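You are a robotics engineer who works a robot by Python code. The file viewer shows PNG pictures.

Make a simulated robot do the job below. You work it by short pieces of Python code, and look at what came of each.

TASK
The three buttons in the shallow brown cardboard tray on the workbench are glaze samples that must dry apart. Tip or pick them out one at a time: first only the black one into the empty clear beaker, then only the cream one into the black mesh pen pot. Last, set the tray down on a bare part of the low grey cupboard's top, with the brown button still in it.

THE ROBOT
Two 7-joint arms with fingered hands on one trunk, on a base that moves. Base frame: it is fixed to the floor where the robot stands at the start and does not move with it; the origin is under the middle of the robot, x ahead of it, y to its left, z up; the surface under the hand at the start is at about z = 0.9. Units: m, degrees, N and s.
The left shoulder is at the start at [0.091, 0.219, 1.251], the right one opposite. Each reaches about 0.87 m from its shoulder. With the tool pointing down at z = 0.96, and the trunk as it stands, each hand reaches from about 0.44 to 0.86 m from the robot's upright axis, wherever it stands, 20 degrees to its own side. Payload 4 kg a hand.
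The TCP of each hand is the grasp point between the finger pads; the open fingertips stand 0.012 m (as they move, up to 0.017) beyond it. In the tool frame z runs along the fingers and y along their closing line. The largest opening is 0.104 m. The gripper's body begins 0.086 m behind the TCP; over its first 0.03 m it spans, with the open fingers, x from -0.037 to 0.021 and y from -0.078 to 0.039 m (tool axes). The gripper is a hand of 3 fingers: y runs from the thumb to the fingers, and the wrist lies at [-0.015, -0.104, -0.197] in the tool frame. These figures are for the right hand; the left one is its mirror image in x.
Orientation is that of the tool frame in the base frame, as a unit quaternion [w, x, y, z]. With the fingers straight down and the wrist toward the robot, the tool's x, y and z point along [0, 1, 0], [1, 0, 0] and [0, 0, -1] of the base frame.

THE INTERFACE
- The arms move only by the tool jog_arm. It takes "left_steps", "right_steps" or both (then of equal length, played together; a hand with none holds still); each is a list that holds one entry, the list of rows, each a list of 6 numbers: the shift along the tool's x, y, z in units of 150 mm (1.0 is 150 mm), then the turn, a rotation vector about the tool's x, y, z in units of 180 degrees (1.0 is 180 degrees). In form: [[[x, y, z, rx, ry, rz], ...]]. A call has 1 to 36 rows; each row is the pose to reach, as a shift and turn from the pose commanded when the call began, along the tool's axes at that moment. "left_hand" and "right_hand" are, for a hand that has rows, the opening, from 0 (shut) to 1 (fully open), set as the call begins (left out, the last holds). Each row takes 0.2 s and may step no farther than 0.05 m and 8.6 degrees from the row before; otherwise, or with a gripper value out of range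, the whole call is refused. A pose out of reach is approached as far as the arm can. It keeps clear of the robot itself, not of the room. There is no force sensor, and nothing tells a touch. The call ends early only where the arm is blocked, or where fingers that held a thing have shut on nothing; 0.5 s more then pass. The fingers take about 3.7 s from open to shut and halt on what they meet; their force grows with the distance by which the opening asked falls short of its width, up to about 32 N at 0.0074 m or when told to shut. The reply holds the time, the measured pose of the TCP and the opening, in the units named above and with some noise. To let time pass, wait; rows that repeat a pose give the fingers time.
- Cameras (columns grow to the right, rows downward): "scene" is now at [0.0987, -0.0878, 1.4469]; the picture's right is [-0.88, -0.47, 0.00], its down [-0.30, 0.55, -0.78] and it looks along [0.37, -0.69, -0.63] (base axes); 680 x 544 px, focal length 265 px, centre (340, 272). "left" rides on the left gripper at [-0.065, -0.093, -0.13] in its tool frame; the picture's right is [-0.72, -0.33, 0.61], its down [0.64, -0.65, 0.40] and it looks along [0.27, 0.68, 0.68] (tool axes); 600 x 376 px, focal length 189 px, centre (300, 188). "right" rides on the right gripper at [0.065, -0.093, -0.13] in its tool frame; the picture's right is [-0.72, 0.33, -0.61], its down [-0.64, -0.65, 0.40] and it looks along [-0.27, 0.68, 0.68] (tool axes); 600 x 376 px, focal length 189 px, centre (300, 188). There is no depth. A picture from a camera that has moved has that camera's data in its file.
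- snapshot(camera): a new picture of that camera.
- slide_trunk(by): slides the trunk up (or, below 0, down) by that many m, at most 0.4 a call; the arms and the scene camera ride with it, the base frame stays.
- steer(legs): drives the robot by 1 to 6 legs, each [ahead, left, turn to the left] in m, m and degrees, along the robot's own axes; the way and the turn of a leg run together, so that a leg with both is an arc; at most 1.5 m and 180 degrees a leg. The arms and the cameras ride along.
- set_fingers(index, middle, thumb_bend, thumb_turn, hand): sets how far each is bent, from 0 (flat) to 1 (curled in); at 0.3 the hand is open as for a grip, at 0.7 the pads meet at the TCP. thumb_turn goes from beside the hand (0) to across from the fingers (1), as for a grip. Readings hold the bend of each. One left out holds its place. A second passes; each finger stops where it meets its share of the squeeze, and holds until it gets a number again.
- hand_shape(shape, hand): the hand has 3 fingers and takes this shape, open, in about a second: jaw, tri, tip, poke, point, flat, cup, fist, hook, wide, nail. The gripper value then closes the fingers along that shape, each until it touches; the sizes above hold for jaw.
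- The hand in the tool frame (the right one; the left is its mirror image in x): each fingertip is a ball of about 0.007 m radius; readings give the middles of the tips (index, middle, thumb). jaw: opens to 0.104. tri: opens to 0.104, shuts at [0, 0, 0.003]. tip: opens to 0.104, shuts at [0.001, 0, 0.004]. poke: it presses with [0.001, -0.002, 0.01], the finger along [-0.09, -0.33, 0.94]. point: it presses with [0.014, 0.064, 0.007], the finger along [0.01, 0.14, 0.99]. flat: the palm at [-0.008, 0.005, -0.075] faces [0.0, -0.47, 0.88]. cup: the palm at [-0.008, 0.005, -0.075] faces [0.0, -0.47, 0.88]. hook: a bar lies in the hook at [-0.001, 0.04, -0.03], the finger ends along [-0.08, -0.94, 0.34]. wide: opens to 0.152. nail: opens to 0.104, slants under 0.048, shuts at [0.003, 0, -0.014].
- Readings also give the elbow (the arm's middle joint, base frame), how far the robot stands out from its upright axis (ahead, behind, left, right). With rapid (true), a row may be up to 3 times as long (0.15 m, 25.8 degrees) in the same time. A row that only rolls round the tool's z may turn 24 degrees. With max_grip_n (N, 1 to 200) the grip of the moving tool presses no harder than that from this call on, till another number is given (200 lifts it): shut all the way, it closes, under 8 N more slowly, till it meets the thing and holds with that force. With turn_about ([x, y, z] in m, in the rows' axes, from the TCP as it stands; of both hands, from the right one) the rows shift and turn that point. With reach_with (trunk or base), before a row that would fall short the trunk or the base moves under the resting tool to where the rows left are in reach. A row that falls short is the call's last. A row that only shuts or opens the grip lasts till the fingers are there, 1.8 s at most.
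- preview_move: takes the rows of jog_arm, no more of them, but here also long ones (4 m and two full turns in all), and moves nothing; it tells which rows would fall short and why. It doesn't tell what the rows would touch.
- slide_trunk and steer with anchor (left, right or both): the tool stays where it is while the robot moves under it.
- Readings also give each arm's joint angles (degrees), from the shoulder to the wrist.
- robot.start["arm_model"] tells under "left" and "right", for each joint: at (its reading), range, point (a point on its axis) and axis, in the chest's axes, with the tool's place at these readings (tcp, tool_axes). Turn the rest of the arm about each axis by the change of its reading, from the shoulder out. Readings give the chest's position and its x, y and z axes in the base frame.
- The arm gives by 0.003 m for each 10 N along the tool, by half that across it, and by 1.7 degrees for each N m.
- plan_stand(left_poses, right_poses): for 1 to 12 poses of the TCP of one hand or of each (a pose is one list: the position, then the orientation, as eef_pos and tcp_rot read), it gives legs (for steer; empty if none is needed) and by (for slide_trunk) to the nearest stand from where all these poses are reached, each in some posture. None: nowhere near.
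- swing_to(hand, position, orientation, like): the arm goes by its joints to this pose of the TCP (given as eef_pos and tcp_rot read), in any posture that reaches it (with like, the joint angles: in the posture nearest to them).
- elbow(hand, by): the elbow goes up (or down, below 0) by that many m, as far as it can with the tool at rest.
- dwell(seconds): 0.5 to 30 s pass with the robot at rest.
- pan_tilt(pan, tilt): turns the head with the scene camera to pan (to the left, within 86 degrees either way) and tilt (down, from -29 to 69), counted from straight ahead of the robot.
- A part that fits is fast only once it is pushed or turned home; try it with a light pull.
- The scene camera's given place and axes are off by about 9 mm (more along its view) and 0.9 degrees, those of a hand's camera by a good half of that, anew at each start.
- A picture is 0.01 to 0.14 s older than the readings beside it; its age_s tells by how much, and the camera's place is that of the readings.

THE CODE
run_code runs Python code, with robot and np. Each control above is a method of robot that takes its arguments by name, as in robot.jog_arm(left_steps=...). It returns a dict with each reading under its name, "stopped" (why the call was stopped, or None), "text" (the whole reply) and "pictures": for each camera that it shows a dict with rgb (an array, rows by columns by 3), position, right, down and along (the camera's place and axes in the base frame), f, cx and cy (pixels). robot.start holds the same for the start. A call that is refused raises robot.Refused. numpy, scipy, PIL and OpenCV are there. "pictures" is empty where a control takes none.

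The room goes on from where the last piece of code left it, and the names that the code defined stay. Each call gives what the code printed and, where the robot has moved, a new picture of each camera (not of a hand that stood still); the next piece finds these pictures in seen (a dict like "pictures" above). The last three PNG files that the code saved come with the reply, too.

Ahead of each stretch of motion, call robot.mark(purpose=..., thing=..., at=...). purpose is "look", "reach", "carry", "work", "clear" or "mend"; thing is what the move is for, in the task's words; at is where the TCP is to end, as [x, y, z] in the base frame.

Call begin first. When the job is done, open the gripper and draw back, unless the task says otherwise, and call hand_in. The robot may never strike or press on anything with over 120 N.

Request:
begin()

```text
The code runs in /workdir/runs/start0.
t: 0.0
left_eef_pos: [0.6113, -0.0498, 1.2532]
left_tcp_rot: [-0.002, 0.707, 0.707, 0.0]
left_opening: 0.1036
left_shape: jaw
left_bend: [0.3, 0.3, 0.3, 0.97]
left_fingertips: [[-0.0051, 0.0583, 0.0031], [0.011, 0.059, 0.0037], [0.0003, -0.0594, 0.0031]]
left_joint angles: [84.7, 13.8, -27.5, 81.8, 33.5, -115.5, 50.8]
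left_elbow: [0.4095, 0.1904, 1.2388]
right_eef_pos: [0.3794, -0.4898, 1.2923]
right_tcp_rot: [0.0, 0.707, 0.707, 0.0]
right_opening: 0.1035
right_shape: jaw
right_bend: [0.3, 0.3, 0.3, 0.97]
right_fingertips: [[0.0062, 0.0579, 0.0028], [-0.0111, 0.0587, 0.0039], [0.0003, -0.0585, 0.002]]
right_joint angles: [3.7, 84.4, 52.3, 107.1, 90.2, -109.3, 14.0]
right_elbow: [0.0976, -0.5445, 1.2291]
trunk travel left (down, up): [-0.648, 0.292]
robot x, y, heading: [-0.0006, -0.0006, -0.0]
stands out: [0.686, 0.305, 0.308, 0.609]
chest position: [0.0022, -0.0032, 1.2323]
chest axes: [[1.0, 0.0, -0.0022], [0.0, 1.0, 0.0023], [0.0022, -0.0023, 1.0]]
head pan, tilt: [-61.7, 38.7]
at 0 s; pictures: scene, right, left
```

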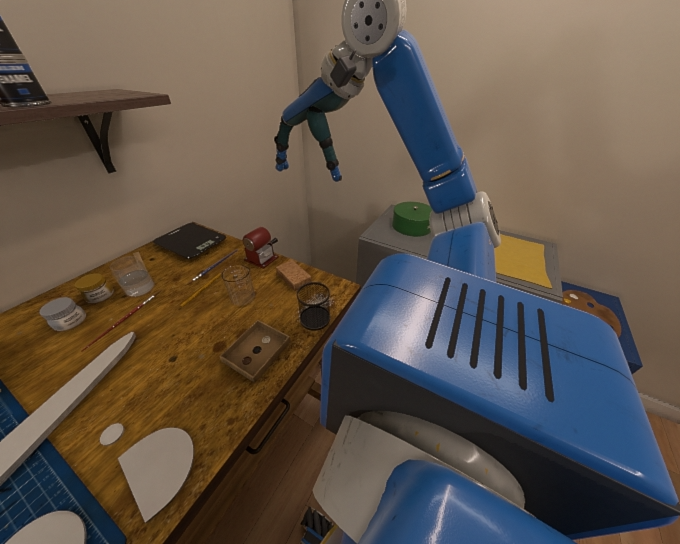

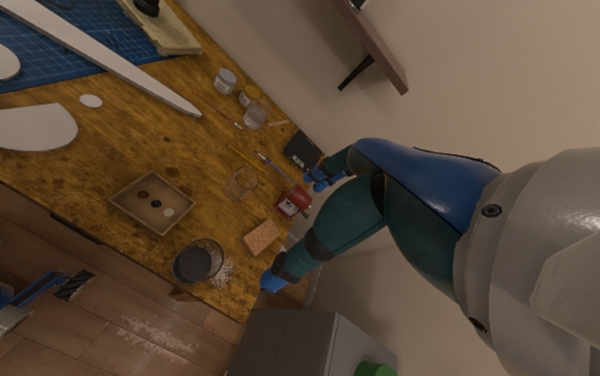

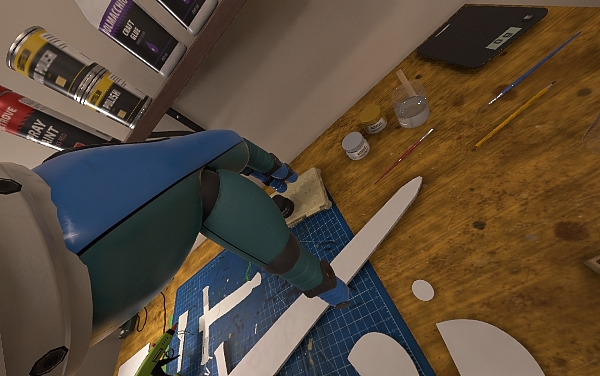

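```python
from PIL import Image
import cv2, json
print(robot.start.keys())
for k,p in robot.start['pictures'].items():
    print(k,{a:b for a,b in p.items() if a!='rgb'})
print(robot.start['arm_model'])
def crop(p,box,s,name):
    im=Image.fromarray(np.asarray(p['rgb']).astype(np.uint8)).crop(box)
    im=im.resize((im.width*s,im.height*s),Image.BICUBIC); im.save(name)
P0=robot.start['pictures']
crop(P0['scene'],(190,220,370,400),6,'a.png')
crop(P0['right'],(90,140,290,310),6,'b.png')
crop(P0['scene'],(340,170,660,400),3,'c.png')
```

```text
dict_keys(['stopped', 'text', 't', 'left_eef_pos', 'left_tcp_rot', 'left_opening', 'left_shape', 'left_bend', 'left_fingertips', 'left_joint angles', 'left_elbow', 'right_eef_pos', 'right_tcp_rot', 'right_opening', 'right_shape', 'right_bend', 'right_fingertips', 'right_joint angles', 'right_elbow', 'trunk travel left (down, up)', 'robot x, y, heading', 'stands out', 'chest position', 'chest axes', 'head pan, tilt', 'pictures', 'arm_model'])
scene {'position': array([ 0.0987, -0.0878,  1.4469]), 'right': array([-0.8808, -0.4734,  0.0009]), 'down': array([-0.2976,  0.5523, -0.7787]), 'along': array([ 0.3682, -0.6862, -0.6274]), 'f': 264.6, 'cx': 340.0, 'cy': 272.0, 'age_s': 0.021}
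right {'position': array([ 0.2857, -0.4245,  1.4215]), 'right': array([ 0.3267, -0.7201,  0.6121]), 'down': array([-0.6537, -0.6399, -0.4039]), 'along': array([ 0.6826, -0.2682, -0.6798]), 'f': 188.6, 'cx': 300.0, 'cy': 188.0, 'age_s': 0.044}
left {'position': array([ 0.5167, -0.1166,  1.384 ]), 'right': array([-0.3257, -0.7202, -0.6125]), 'down': array([-0.6556,  0.6389, -0.4025]), 'along': array([ 0.6812,  0.2705, -0.6803]), 'f': 188.6, 'cx': 300.0, 'cy': 188.0, 'age_s': 0.023}
{'left': {'at': [84.68, 13.82, -27.47, 81.8, 33.55, -115.47, 50.79], 'range': [[-66.0, 170.0], [-23.0, 147.0], [-147.0, 147.0], [2.0, 144.0], [-164.0, 164.0], [-115.0, 115.0], [-172.0, 172.0]], 'point': [[0.0672, 0.1579, 0.0007], [0.0878, 0.2224, 0.0185], [0.1832, 0.2196, 0.0085], [0.4075, 0.1921, 0.0067], [0.4568, 0.1228, 0.0713], [0.4992, -0.0289, 0.2214], [0.5324, -0.029, 0.1776]], 'axis': [[0.0007, -0.956, -0.2933], [0.0906, -0.292, 0.9521], [-0.9942, 0.0291, 0.1035], [-0.0932, -0.7135, -0.6944], [-0.1949, 0.697, -0.69], [-0.6172, -0.6339, -0.466], [-0.6044, 0.0028, 0.7967]], 'slides': [False, False, False, False, False, False, False], 'tcp': [0.6043, -0.0446, 0.0246], 'tool_axes': [[-0.0001, 1.0, -0.0036], [1.0, 0.0001, 0.0033], [0.0033, -0.0036, -1.0]]}, 'right': {'at': [3.67, 84.37, 52.3, 107.15, 90.24, -109.3, 14.01], 'range': [[-66.0, 170.0], [-23.0, 147.0], [-147.0, 147.0], [2.0, 144.0], [-164.0, 164.0], [-115.0, 115.0], [-172.0, 172.0]], 'point': [[0.0672, -0.1521, 0.0014], [0.0686, -0.2221, 0.0016], [0.071, -0.3176, -0.0075], [0.0934, -0.5425, -0.004], [0.1533, -0.5479, 0.0841], [0.2685, -0.4974, 0.2617], [0.3018, -0.4976, 0.2179]], 'axis': [[-0.0007, -0.9546, 0.2977], [-0.9978, -0.0191, -0.0634], [0.025, -0.9952, -0.0949], [-0.8269, -0.074, 0.5574], [0.5294, 0.2318, 0.8161], [0.193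, -0.9696, 0.1502], [0.6047, -0.003, -0.7964]], 'slides': [False, False, False, False, False, False, False], 'tcp': [0.3737, -0.4831, 0.0648], 'tool_axes': [[-0.0002, 1.0, -0.0039], [1.0, 0.0003, 0.0036], [0.0036, -0.0039, -1.0]]}}
at 0 s; pictures: a.png, b.png, c.png
```

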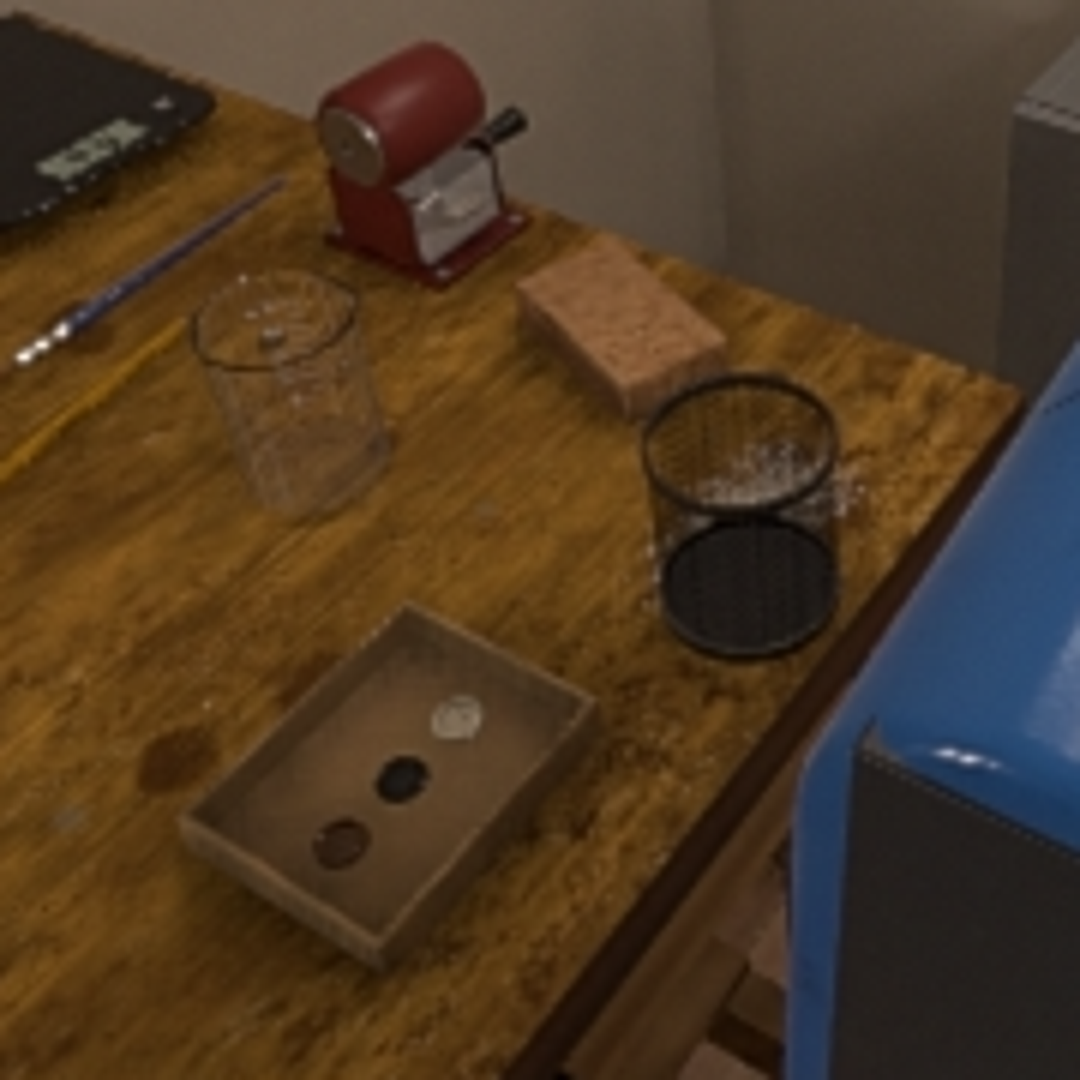

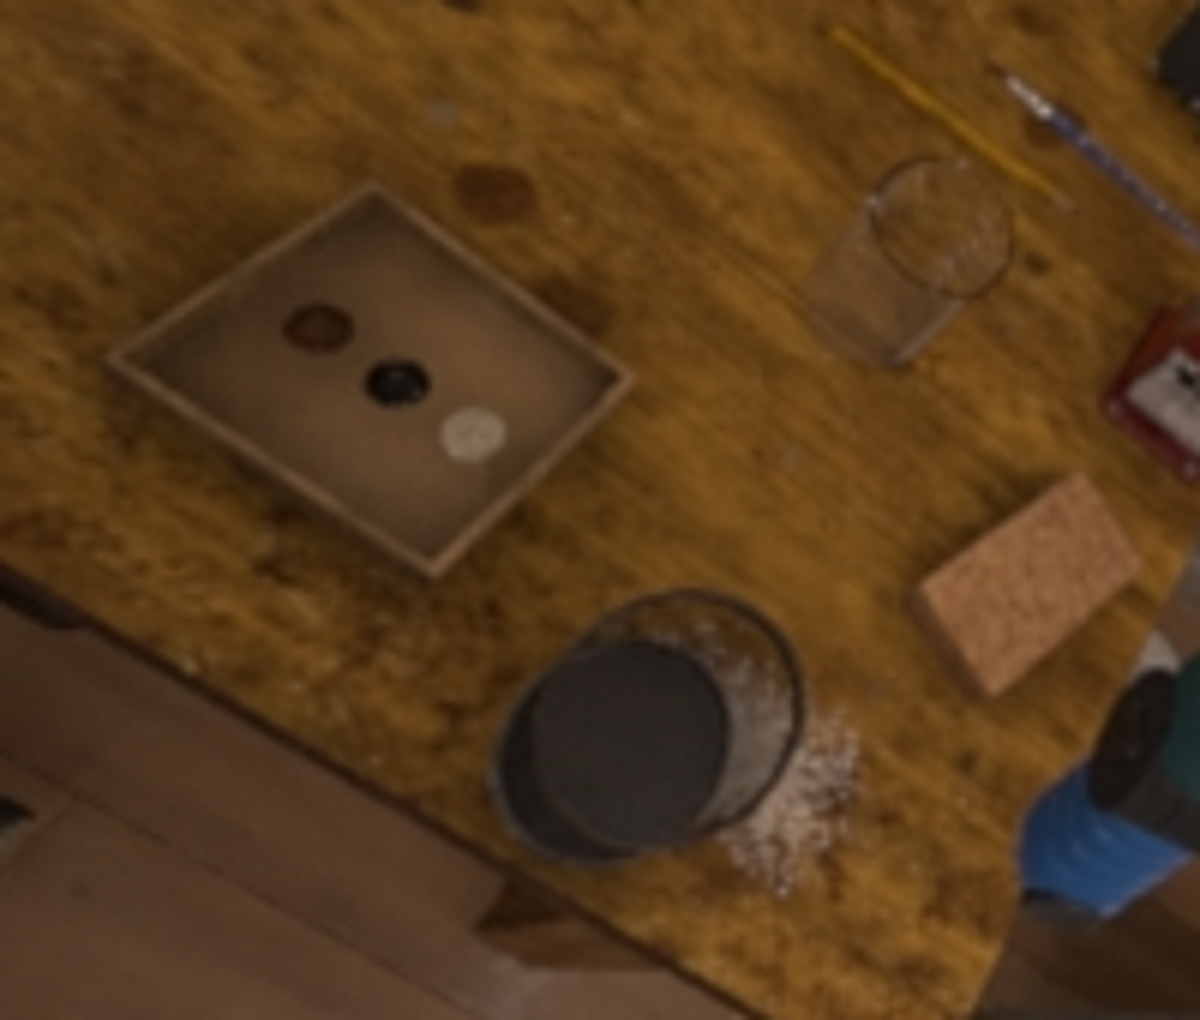

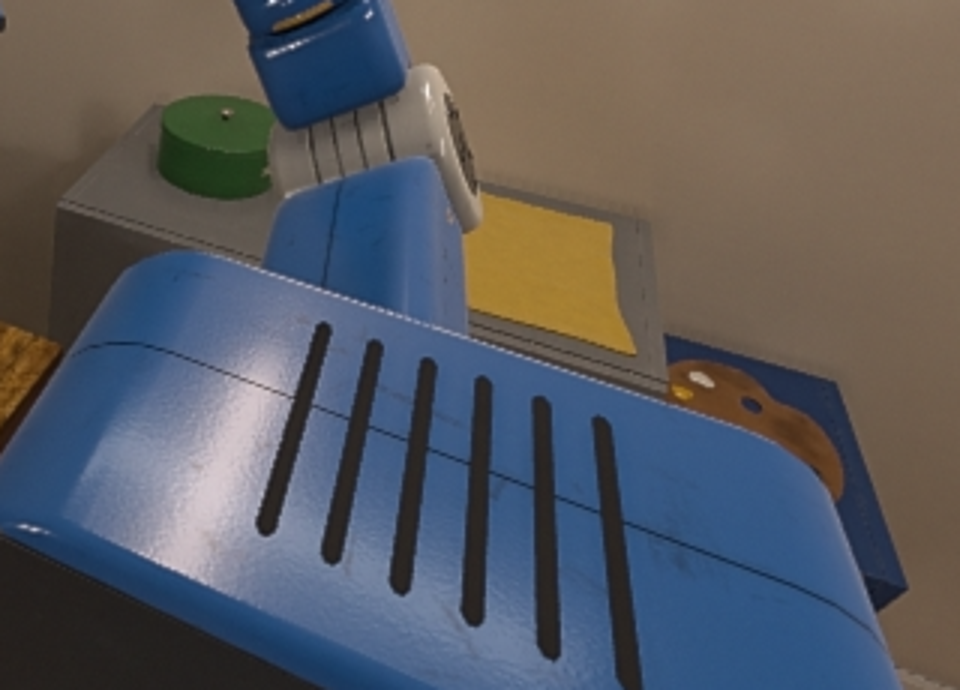

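```python
from scipy.spatial.transform import Rotation as Rot
np.set_printoptions(precision=4,suppress=True)
def ray(p,u,v):
    d=np.array(p['along'])+(u-p['cx'])/p['f']*np.array(p['right'])+(v-p['cy'])/p['f']*np.array(p['down'])
    return np.array(p['position']),d/np.linalg.norm(d)
def onz(p,u,v,z):
    o,d=ray(p,u,v); return o+d*(z-o[2])/d[2]
def proj(p,X):
    d=np.array(X)-np.array(p['position']); a=d@np.array(p['along'])
    return np.array([p['cx']+p['f']*(d@np.array(p['right']))/a,p['cy']+p['f']*(d@np.array(p['down']))/a])
def tri(obs):
    A=np.zeros((3,3));b=np.zeros(3);rs=[]
    for p,u,v in obs:
        o,d=ray(p,u,v);M=np.eye(3)-np.outer(d,d);A+=M;b+=M@o;rs.append((o,M))
    X=np.linalg.solve(A,b)
    return X,[float(round(np.linalg.norm(M@(X-o)),4)) for o,M in rs]
S=P0['scene'];R_=P0['right']
sa=lambda x,y:(S,190+x/6,220+y/6)
rb=lambda x,y:(R_,90+x/6,140+y/6)
pts={'brown':((341,843),(318,328)),'black':((402,778),(397,382)),'cream':((457,717),(473,434)),
'c_far_left':((183,822),(372,184)),'c_far_right':((410,603),(633,376)),'c_near_right':((596,701),(432,574)),'c_near_left':((381,945),(109,360)),
'pot_top':((740,442),(668,718)),'pot_bot':((749,585),(612,752)),'beak_top':((275,320),(942,228)),
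'cork1':((518,285),(1082,474)),'cork2':((624,390),(918,589)),'cork4':((612,238),(1143,561)),'stain':((178,759),(495,192)),'spot':((484,512),(790,456)),'spot2':((67,818),(442,112))}
for k,(a,b) in pts.items():
    print(k,*tri([sa(*a),rb(*b)]), onz(*sa(*a),0.9), onz(*rb(*b),0.9))
```

```text
brown [ 0.452  -0.2921  0.9049] [0.0001, 0.0001] [ 0.4551 -0.2939  0.9   ] [ 0.4536 -0.2908  0.9   ]
black [ 0.4511 -0.3251  0.9058] [0.0003, 0.0003] [ 0.4546 -0.3277  0.9   ] [ 0.4532 -0.3238  0.9   ]
cream [ 0.4505 -0.3579  0.9068] [0.0001, 0.0001] [ 0.4548 -0.3613  0.9   ] [ 0.4529 -0.3569  0.9   ]
c_far_left [ 0.5032 -0.2653  0.9181] [0.0006, 0.0006] [ 0.5163 -0.2716  0.9   ] [ 0.5115 -0.2593  0.9   ]
c_far_right [ 0.4988 -0.3865  0.9221] [0.0012, 0.0012] [ 0.5143 -0.3993  0.9   ] [ 0.5095 -0.3843  0.9   ]
c_near_right [ 0.3991 -0.3851  0.918 ] [0.0006, 0.0006] [ 0.4087 -0.3954  0.9   ] [ 0.4037 -0.3834  0.9   ]
c_near_left [ 0.4028 -0.2636  0.9166] [0.0003, 0.0003] [ 0.412  -0.2692  0.9   ] [ 0.4069 -0.2582  0.9   ]
pot_top [ 0.382  -0.4746  0.9958] [0.001, 0.001] [ 0.441  -0.5572  0.9   ] [ 0.4047 -0.4854  0.9   ]
pot_bot [ 0.3835 -0.4755  0.9063] [0.0002, 0.0002] [ 0.3866 -0.4801  0.9   ] [ 0.3849 -0.4761  0.9   ]
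beak_top [ 0.6047 -0.4406  0.9985] [0.0003, 0.0003] [ 0.7164 -0.5181  0.9   ] [ 0.6785 -0.4445  0.9   ]
cork1 [ 0.5901 -0.5759  0.9313] [0.0003, 0.0003] [ 0.6196 -0.6056  0.9   ] [ 0.6099 -0.5855  0.9   ]
cork2 [ 0.4932 -0.5365  0.9289] [0.0003, 0.0003] [ 0.5149 -0.5616  0.9   ] [ 0.5056 -0.5429  0.9   ]
cork4 [ 0.5653 -0.6245  0.9398] [0.0017, 0.0017] [ 0.5999 -0.6669  0.9   ] [ 0.5904 -0.6405  0.9   ]
stain [ 0.5393 -0.2907  0.902 ] [0.0, 0.0] [ 0.541  -0.2914  0.9   ] [ 0.5403 -0.2902  0.9   ]
spot [ 0.521  -0.4581  0.9013] [0.0001, 0.0001] [ 0.5218 -0.459   0.9   ] [ 0.5217 -0.4581  0.9   ]
spot2 [ 0.5559 -0.2511  0.901 ] [0.0009, 0.0009] [ 0.5579 -0.2512  0.9   ] [ 0.5555 -0.2513  0.9   ]
at 0 s; pictures: none, as the robot has not moved
```

```python
def rect(p,x0,x1,y0,y1,z,res=0.00025,name=None,grid=0.01):
    # top view: image up = +x, image left = +y
    xs=np.arange(x1,x0,-res);ys=np.arange(y1,y0,-res)
    Y,X=np.meshgrid(ys,xs);D=np.stack([X,Y,np.full_like(X,z)],-1)-np.array(p['position'])
    a=D@np.array(p['along']);u=p['cx']+p['f']*(D@np.array(p['right']))/a;v=p['cy']+p['f']*(D@np.array(p['down']))/a
    u[a<=0]=-10
    im=cv2.remap(np.asarray(p['rgb']).astype(np.uint8),(u-0.5).astype(np.float32),(v-0.5).astype(np.float32),cv2.INTER_CUBIC)
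    im=np.clip(im.astype(float)*1.6,0,255).astype(np.uint8)
    if grid:
        for gx in np.arange(np.ceil(x0/grid)*grid,x1,grid):
            r=int(round((x1-gx)/res));cv2.line(im,(0,r),(8,r),(255,255,255),1);cv2.putText(im,'%.2f'%gx,(10,r+4),0,0.35,(255,255,255),1)
            for gy in np.arange(np.ceil(y0/grid)*grid,y1,grid):
                c=int(round((y1-gy)/res));cv2.circle(im,(c,r),1,(0,255,255),-1)
        for gy in np.arange(np.ceil(y0/grid)*grid,y1,grid):
            c=int(round((y1-gy)/res));cv2.putText(im,'%.2f'%gy,(c-18,12),0,0.33,(255,255,255),1)
    if name: Image.fromarray(im).save(name)
    return im
a=rect(S,0.38,0.52,-0.41,-0.24,0.906);b=rect(R_,0.38,0.52,-0.41,-0.24,0.906)
Image.fromarray(np.hstack([a,b])).save('a.png')
def q2R(q): return Rot.from_quat([q[1],q[2],q[3],q[0]])
def R2q(R):
    q=R.as_quat(); return [float(q[3]),float(q[0]),float(q[1]),float(q[2])]
Rdown=Rot.from_matrix(np.array([[0,1,0],[1,0,0],[0,0,-1]]).T)
cmd={'right':[np.array(robot.start['right_eef_pos']),q2R(robot.start['right_tcp_rot'])],'left':[np.array(robot.start['left_eef_pos']),q2R(robot.start['left_tcp_rot'])]}
def rows_for(poses,hand='right'):
    p0,R0=cmd[hand]
    return [[float(v) for v in np.r_[R0.inv().apply(np.array(p)-p0)/0.15,(R0.inv()*R).as_rotvec()/np.pi]] for p,R in poses]
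for ps in [[([0.451,-0.325,0.97],Rdown),([0.451,-0.325,0.905],Rdown),([0.451,-0.325,1.05],Rdown),([0.605,-0.44,1.05],Rdown),([0.605,-0.44,0.99],Rdown),([0.605,-0.44,1.05],Rdown),([0.451,-0.358,1.0],Rdown),([0.451,-0.358,0.905],Rdown),([0.451,-0.358,1.04],Rdown),([0.382,-0.475,1.04],Rdown),([0.382,-0.475,0.98],Rdown)]]:
    print(robot.preview_move(right_steps=[rows_for(ps)])['text'])
```

```text
every row is in reach
right fingertips at the last pose, as now bent (base frame): [[0.439, -0.467, 0.978], [0.44, -0.484, 0.977], [0.322, -0.473, 0.979]]
at 0 s; pictures: scene, a.png
```

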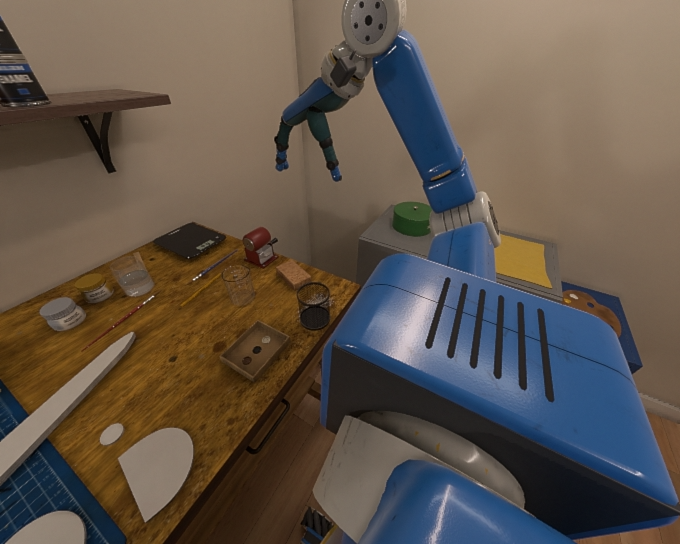

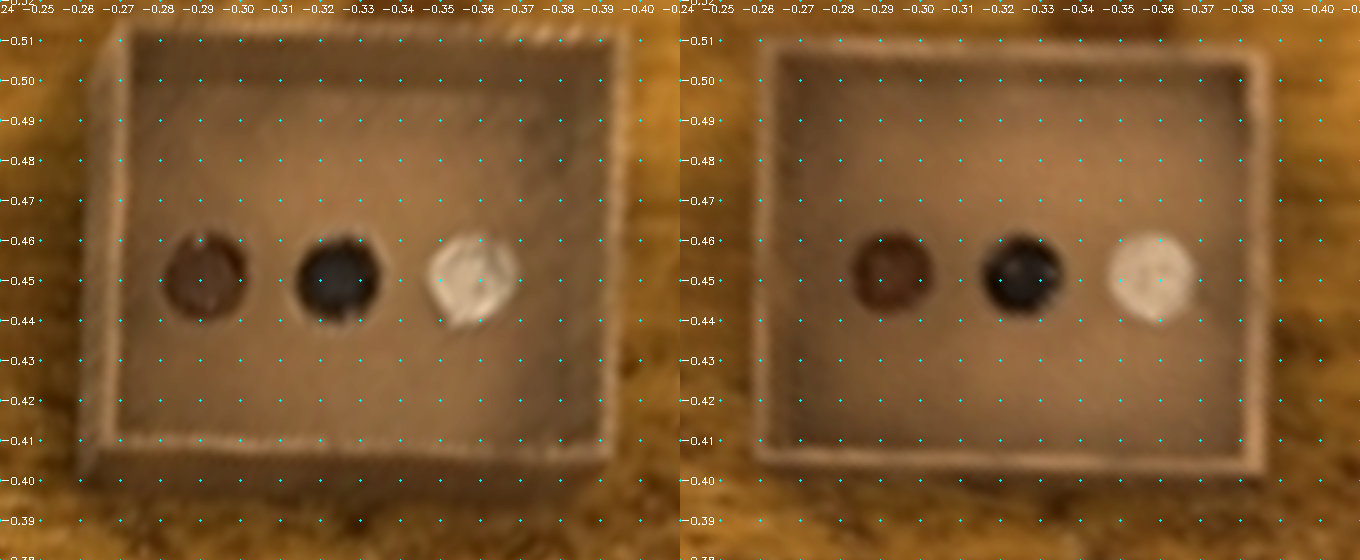

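```python
from scipy.spatial.transform import Slerp
from scipy.interpolate import CubicSpline
last={}
def show(r,hand='right'):
    print('t',r['t'],'stopped',r['stopped'])
    for k in ['eef_pos','tcp_rot','opening','bend','fingertips','joint angles','elbow']: print(' ',k,r[hand+'_'+k])
    print('  trunk',r['trunk travel left (down, up)'],'base',r['robot x, y, heading'])
    print('  tips base',(q2R(r[hand+'_tcp_rot']).apply(np.array(r[hand+'_fingertips']))+np.array(r[hand+'_eef_pos'])).round(4).tolist())
def play(poses,hand='right',grip=None,**kw):
    global last
    a={hand+'_steps':[rows_for(poses,hand)]}
    if grip is not None: a[hand+'_hand']=float(grip)
    r=robot.jog_arm(**a,**kw)
    cmd[hand]=[np.array(poses[-1][0],float),poses[-1][1]]
    last=r; show(r,hand)
    if r['stopped']: print(r['text'])
    return r
def path(wps,hand='right',step=0.04,rstep=7.0,blend=0.03,nmin=2):
    # wps: list of (pos,Rot); corners rounded, eased at both ends
    P=[np.array(cmd[hand][0],float)]+[np.array(w[0],float) for w in wps];Rs=[cmd[hand][1]]+[w[1] for w in wps]
    L=[max(np.linalg.norm(P[i+1]-P[i])/step,np.degrees((Rs[i].inv()*Rs[i+1]).magnitude())/rstep,1e-6) for i in range(len(P)-1)]
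    T=np.r_[0,np.cumsum(L)];sl=Slerp(T,Rot.concatenate(Rs))
    def lin(t): return np.array([np.interp(t,T,[p[k] for p in P]) for k in range(3)])
    def pos(t):
        for i in range(1,len(P)-1):
            b=min(blend/step,L[i-1]/2,L[i]/2)
            if abs(t-T[i])<b:
                s=(t-T[i]+b)/(2*b);return (1-s)**2*lin(T[i]-b)+2*s*(1-s)*P[i]+s*s*lin(T[i]+b)
        return lin(t)
    n=max(int(np.ceil(T[-1]+1.6)),nmin)
    w=np.ones(n);w[0]*=0.5;w[-1]*=0.3
    if n>3:w[-2]*=0.7
    ts=np.minimum(np.cumsum(w)/w.sum()*T[-1],T[-1])
    return [(pos(t),sl(t)) for t in ts]
robot.mark(purpose='reach',thing='black button',at=[0.451,-0.325,0.905])
r=robot.hand_shape(shape='nail',hand='right');show(r)
r=play(path([([0.451,-0.327,1.06],Rdown),([0.451,-0.327,0.965],Rdown)],blend=0.06),grip=0.033/0.104)
P1=r['pictures'];r1=r
```

```text
t 0.9 stopped None
  eef_pos [0.3789, -0.4899, 1.2926]
  tcp_rot [-0.001, 0.707, 0.707, 0.0]
  opening 0.1032
  bend [0.31, 0.9, 0.3, 0.97]
  fingertips [[0.0008, 0.058, 0.0038], [-0.0082, -0.0023, -0.043], [0.0003, -0.0585, 0.002]]
  joint angles [3.7, 84.4, 52.4, 107.1, 90.3, -109.4, 14.0]
  elbow [0.0976, -0.5445, 1.2291]
  trunk [-0.648, 0.292] base [-0.0006, -0.0006, -0.0]
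  tips base [[0.4369, -0.4891, 1.2887], [0.3767, -0.4982, 1.3356], [0.3204, -0.4896, 1.2907]]
t 4.4 stopped None
  eef_pos [0.4478, -0.3238, 0.9655]
  tcp_rot [-0.001, 0.707, 0.707, 0.0]
  opening 0.0333
  bend [0.7, 0.93, 0.5, 1.0]
  fingertips [[0.0017, 0.0218, -0.0141], [-0.0091, -0.0045, -0.0473], [0.0019, -0.0239, -0.0154]]
  joint angles [-3.7, 75.1, -4.1, 134.6, 47.8, -68.2, 46.9]
  elbow [0.0853, -0.5352, 1.1475]
  trunk [-0.648, 0.292] base [-0.0006, -0.0006, -0.0]
  tips base [[0.4696, -0.3221, 0.9796], [0.4434, -0.333, 1.0128], [0.4239, -0.3219, 0.9809]]
at 4 s; pictures: scene, right
```

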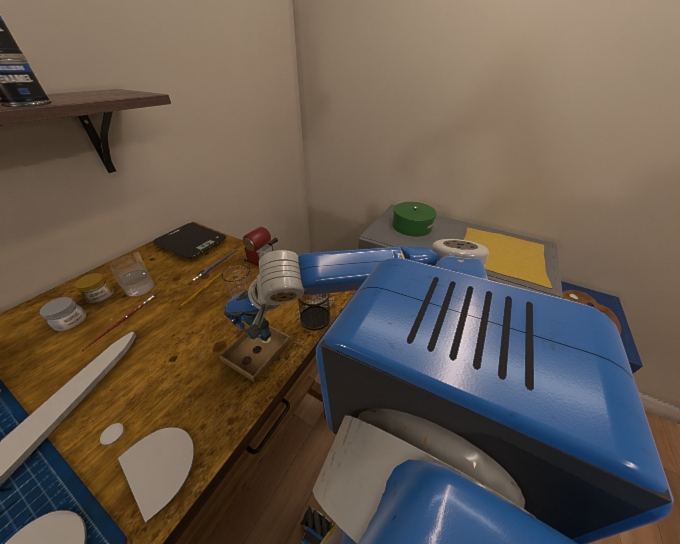

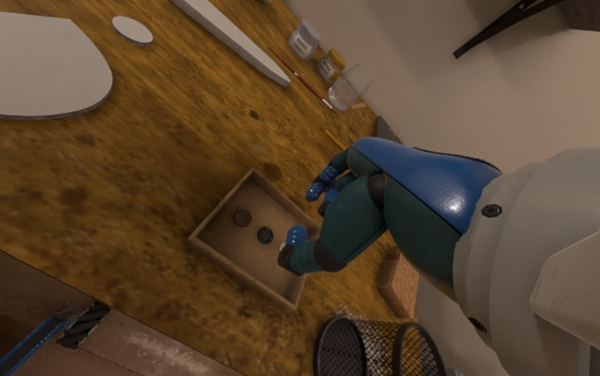

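```python
def snaps(cam,n=4):
    rs=[robot.snapshot(camera=cam) for i in range(n)]
    p=dict(rs[0]['pictures'][cam])
    for k in ['position','right','down','along']: p[k]=np.mean([r['pictures'][cam][k] for r in rs],0)
    p['rgb']=np.mean([np.asarray(r['pictures'][cam]['rgb']).astype(float) for r in rs],0)
    return p,rs
H1,rs=snaps('right')
for r in rs: print(r.get('t'),r.get('right_eef_pos'),r.get('right_fingertips'),r['pictures']['right']['position'])
print(rs[0]['text'])
S1,rs=snaps('scene')
crop(H1,(180,150,360,320),6,'a.png');crop(S1,(200,250,340,390),7,'b.png')
rect(H1,0.38,0.52,-0.41,-0.24,0.906,name='c.png');
```

```text
None None None [ 0.3552 -0.2606  1.0965]
None None None [ 0.3552 -0.2606  1.0965]
None None None [ 0.3552 -0.2606  1.0965]
None None None [ 0.3552 -0.2606  1.0965]
taken
at 4 s; pictures: a.png, b.png, c.png
```

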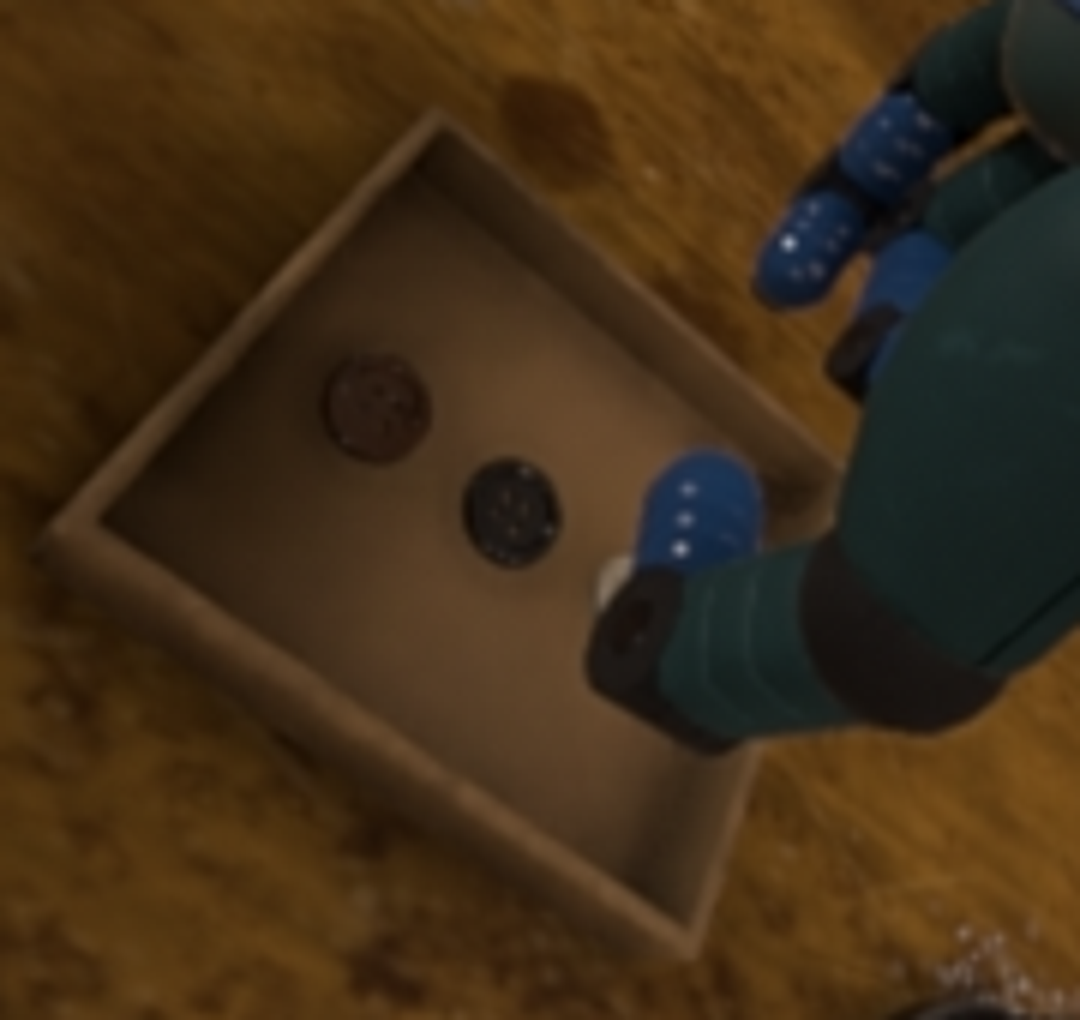

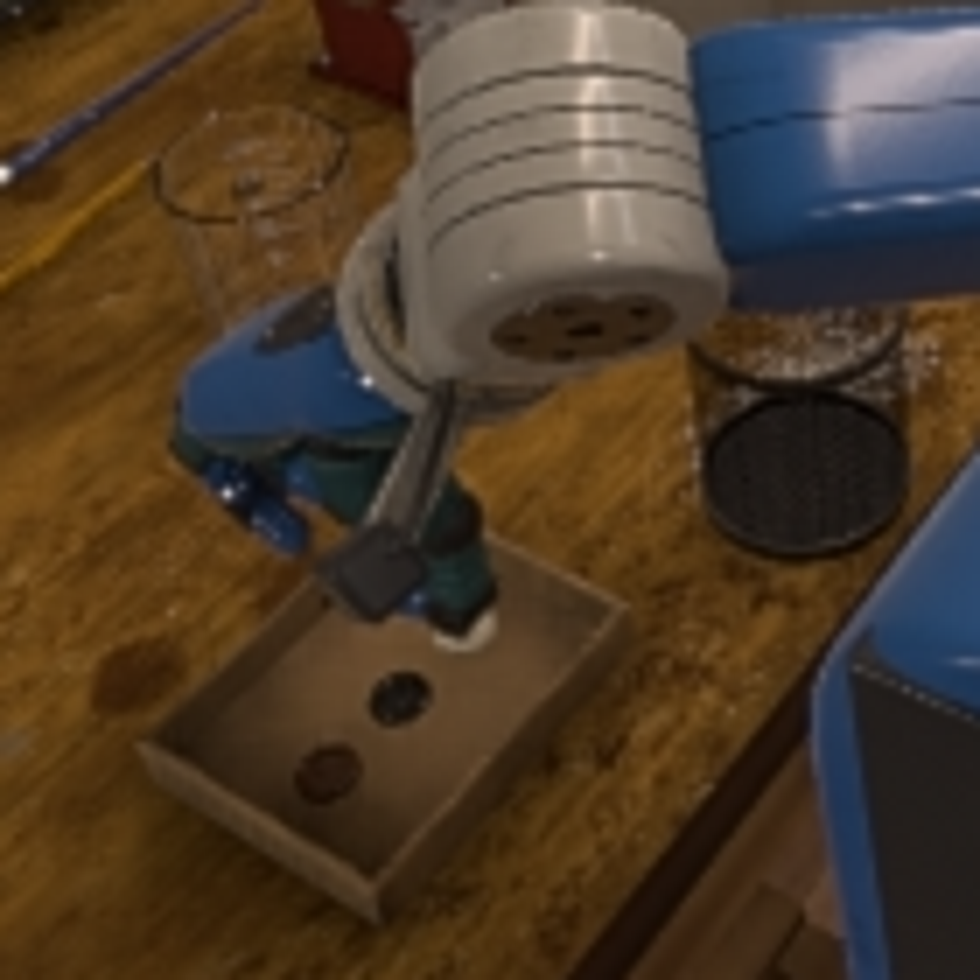

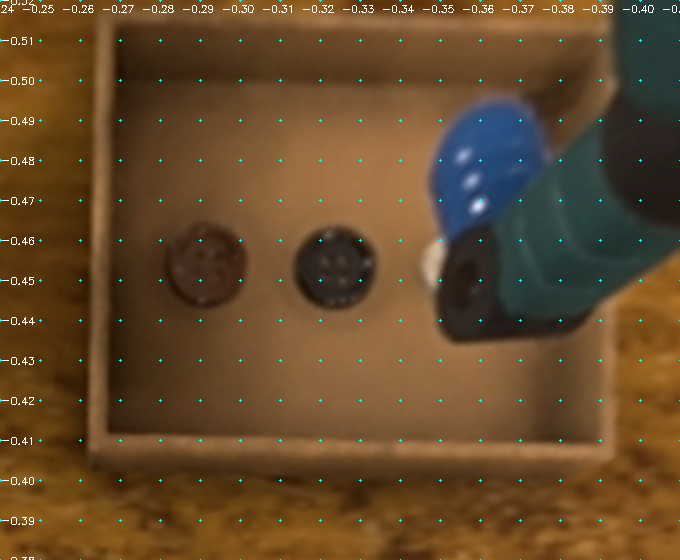

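```python
def tips(r,hand='right'): return q2R(r[hand+'_tcp_rot']).apply(np.array(r[hand+'_fingertips']))+np.array(r[hand+'_eef_pos'])
def over(p,box,s,name,balls=(),gain=1.5):
    im=Image.fromarray(np.clip(np.asarray(p['rgb'])*gain,0,255).astype(np.uint8)).crop(box)
    im=np.array(im.resize((im.width*s,im.height*s),Image.BICUBIC))
    for X,rad in balls:
        uv=(proj(p,X)-np.array(box[:2]))*s;a=(np.array(X)-p['position'])@p['along']
        cv2.circle(im,(int(uv[0]),int(uv[1])),max(1,int(rad*p['f']/a*s)),(255,255,0),1)
    Image.fromarray(im).save(name)
over(H1,(220,150,360,290),7,'a.png',[(t,0.007) for t in tips(r1)])
over(S1,(200,280,300,380),8,'b.png',[(t,0.007) for t in tips(r1)])
over(P0['right'],(230,150,380,300),6,'c.png',[(t,0.007) for t in tips(robot.start)])
ha=lambda x,y:(H1,180+x/6,150+y/6)
h={'brown':(377,407),'black':(512,512),'c_far_left':(435,108),'c_near_right':(696,958),'c_near_left':(68,518),'stain':(555,132)}
for k,v in h.items():
    print(k,tri([ha(*v),rb(*pts[k][1])]),tri([ha(*v),rb(*pts[k][1]),sa(*pts[k][0])]))
```

```text
brown (array([ 0.4528, -0.2917,  0.9056]), [0.001, 0.001]) (array([ 0.4526, -0.2918,  0.9052]), [0.0014, 0.0006, 0.0008])
black (array([ 0.4528, -0.3243,  0.9042]), [0.0009, 0.0009]) (array([ 0.4521, -0.3247,  0.9051]), [0.0015, 0.0005, 0.0011])
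c_far_left (array([ 0.5033, -0.2651,  0.9205]), [0.0009, 0.0009]) (array([ 0.5031, -0.2651,  0.9195]), [0.0015, 0.0004, 0.0014])
c_near_right (array([ 0.4012, -0.3847,  0.9181]), [0.0015, 0.0015]) (array([ 0.4007, -0.3853,  0.917 ]), [0.0023, 0.001, 0.0016])
c_near_left (array([ 0.4047, -0.2634,  0.9177]), [0.0019, 0.0019]) (array([ 0.4045, -0.2635,  0.9159]), [0.0026, 0.0012, 0.0015])
stain (array([ 0.5412, -0.2897,  0.8984]), [0.0001, 0.0001]) (array([ 0.5397, -0.2902,  0.9009]), [0.0011, 0.0002, 0.0009])
at 4 s; pictures: a.png, b.png, c.png
```

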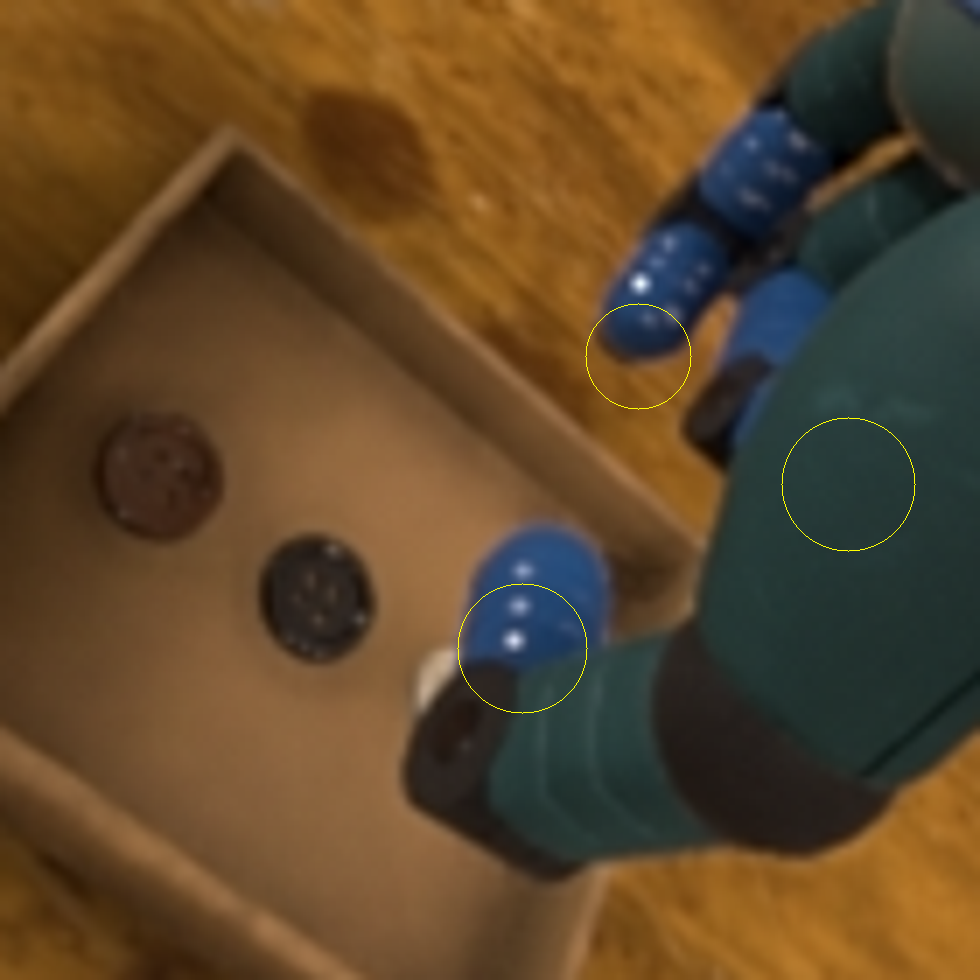

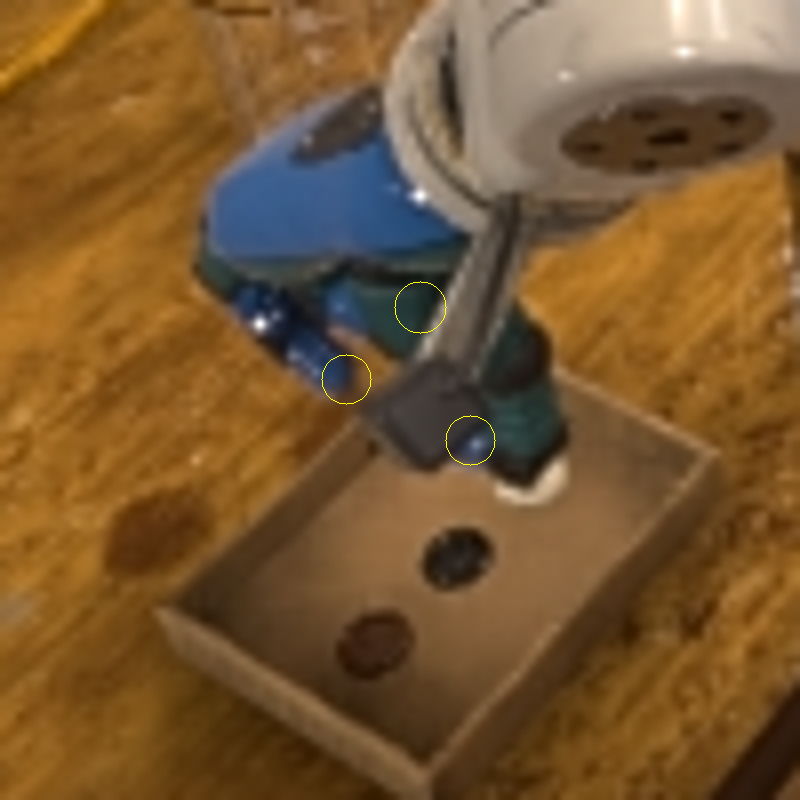

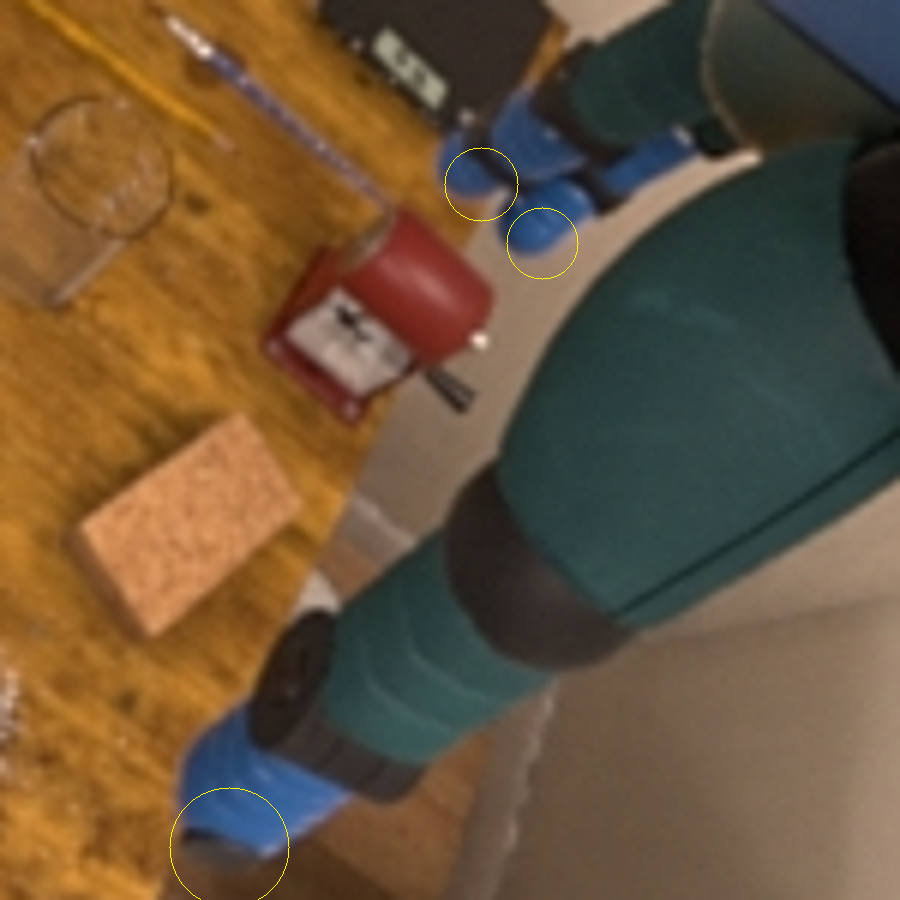

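```python
from scipy.optimize import least_squares
def gray_rect(p,x0,x1,y0,y1,z,res):
    im=rect(p,x0,x1,y0,y1,z,res=res,grid=0).astype(np.float32)
    g=im[...,0]*0.6+im[...,1]*0.4
    g=cv2.GaussianBlur(g,(0,0),0.0018/res);return g-cv2.GaussianBlur(g,(0,0),0.012/res),im
def matches(pa,pb,z=0.9,box=(0.30,0.85,-0.66,0.1),res=0.001,w=22,sr=12,thr=0.75,stride=25):
    x0,x1,y0,y1=box;A,ia=gray_rect(pa,*box,z,res);B,ib=gray_rect(pb,*box,z,res);out=[]
    def wood(im): return (im[...,0]>40)&(im[...,2]<0.42*im[...,0])&(im[...,1]>0.45*im[...,0])
    ma,mb=wood(ia),wood(ib)
    for r in range(w+sr,A.shape[0]-w-sr,stride):
        for c in range(w+sr,A.shape[1]-w-sr,stride):
            if ma[r-w:r+w+1,c-w:c+w+1].mean()<0.96 or mb[r-w:r+w+1,c-w:c+w+1].mean()<0.96: continue
            m=cv2.matchTemplate(B[r-w-sr:r+w+sr+1,c-w-sr:c+w+sr+1],A[r-w:r+w+1,c-w:c+w+1],cv2.TM_CCOEFF_NORMED)
            i,j=np.unravel_index(m.argmax(),m.shape)
            if m[i,j]<thr or min(i,j)==0 or max(i,j)==2*sr: continue
            di=0.5*(m[i-1,j]-m[i+1,j])/(m[i-1,j]-2*m[i,j]+m[i+1,j]);dj=0.5*(m[i,j-1]-m[i,j+1])/(m[i,j-1]-2*m[i,j]+m[i,j+1])
            Xa=np.array([x1-r*res,y1-c*res,z]);Xb=np.array([x1-(r+i+di-sr)*res,y1-(c+j+dj-sr)*res,z])
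            out.append((proj(pa,Xa),proj(pb,Xb),Xa,Xb-Xa))
    return out
L0=P0['left']
M={('R0','H1'):matches(R_,H1),('S0','H1'):matches(S,H1),('S0','R0'):matches(S,R_),('L0','R0'):matches(L0,R_),('L0','S0'):matches(L0,S),('L0','H1'):matches(L0,H1)}
for k,m in M.items(): print(k,len(m),np.mean([x[3] for x in m],0),np.std([x[3] for x in m],0))
views={'R0':(R_,0),'H1':(H1,0),'S0':(S,1),'S1':(S1,1),'L0':(L0,2)}
def corr(p,x):
    B=np.array([p['right'],p['down'],p['along']]).T;B2=B@Rot.from_rotvec(x[3:6]).as_matrix()
    q=dict(p);q['position']=np.array(p['position'])+B@x[:3];q['right'],q['down'],q['along']=B2.T;return q
t0=tips(robot.start);t1=tips(r1)
tipobs=[('H1',t1[0],(220+645/7,150+318/7),2),('H1',t1[2],(220+540/7,150+590/7),2.5),('R0',t0[0],(230+468/6,150+168/6),1.5),('R0',t0[1],(230+530/6,150+226/6),1.5),('R0',t0[2],(230+232/6,150+812/6),2.5)]
def resid(x):
    V={k:corr(p,x[6*i:6*i+6]) for k,(p,i) in views.items()};z=x[18];o=[]
    for (a,b),m in M.items():
        for ua,ub,_,_ in m: o+=list((onz(V[a],*ua,z)-onz(V[b],*ub,z))[:2]/0.001)
    for k,X,uv,s in tipobs: o+=list((proj(V[k],X)-uv)/s)
    for i,s in enumerate([0.55,1,0.55]): o+=list(x[6*i:6*i+3]/(0.006*s))+list(x[6*i+3:6*i+6]/(np.radians(0.6)*s))
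    o.append((z-0.9)/0.01)
    return np.array(o)
sol=least_squares(resid,np.r_[np.zeros(18),0.9],loss='soft_l1',x_scale=0.003);cal=sol.x
sd=np.sqrt(np.diag(np.linalg.inv(sol.jac.T@sol.jac)))
for i in range(3): print(cal[6*i:6*i+3],np.degrees(cal[6*i+3:6*i+6]),sd[6*i:6*i+3])
print(cal[18],sd[18],np.median(abs(sol.fun)),sol.fun[-29:-19])
over(corr(S,cal[6:12]),(255,120,365,200),9,'a.png',[(t,0.007) for t in t0])
over(corr(L0,cal[12:18]),(240,140,380,330),5,'b.png',[(t,0.007) for t in tips(robot.start,'left')])
over(corr(H1,cal[:6]),(220,150,360,290),7,'c.png',[(t,0.007) for t in t1])
```

```text
('R0', 'H1') 123 [-0.0005  0.0002  0.    ] [0.0018 0.0016 0.    ]
('S0', 'H1') 118 [-0.0033  0.0004  0.    ] [0.0039 0.0032 0.    ]
('S0', 'R0') 204 [-0.0028  0.0006  0.    ] [0.0032 0.0022 0.    ]
('L0', 'R0') 125 [0.0012 0.006  0.    ] [0.0023 0.0026 0.    ]
('L0', 'S0') 134 [0.0058 0.0057 0.    ] [0.0014 0.001  0.    ]
('L0', 'H1') 97 [0.0004 0.0051 0.    ] [0.0035 0.0033 0.    ]
[-0.0002  0.0021 -0.0048] [-0.4506  0.3662  0.5981] [0.001  0.001  0.0029]
[-0.0066 -0.0058  0.0012] [-0.5168  0.6731 -0.1866] [0.0018 0.0013 0.0026]
[-0.0005  0.0001  0.0117] [-0.0526  0.3579  0.052 ] [0.0017 0.0016 0.0027]
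0.8974927236772515 0.002211835479026885 0.15446819392372912 [-1.0824  0.6713 -1.0555  0.9372  0.5706 -0.3046  0.4469 -0.3718  0.3663
 -0.8196]
at 4 s; pictures: a.png, b.png, c.png
```

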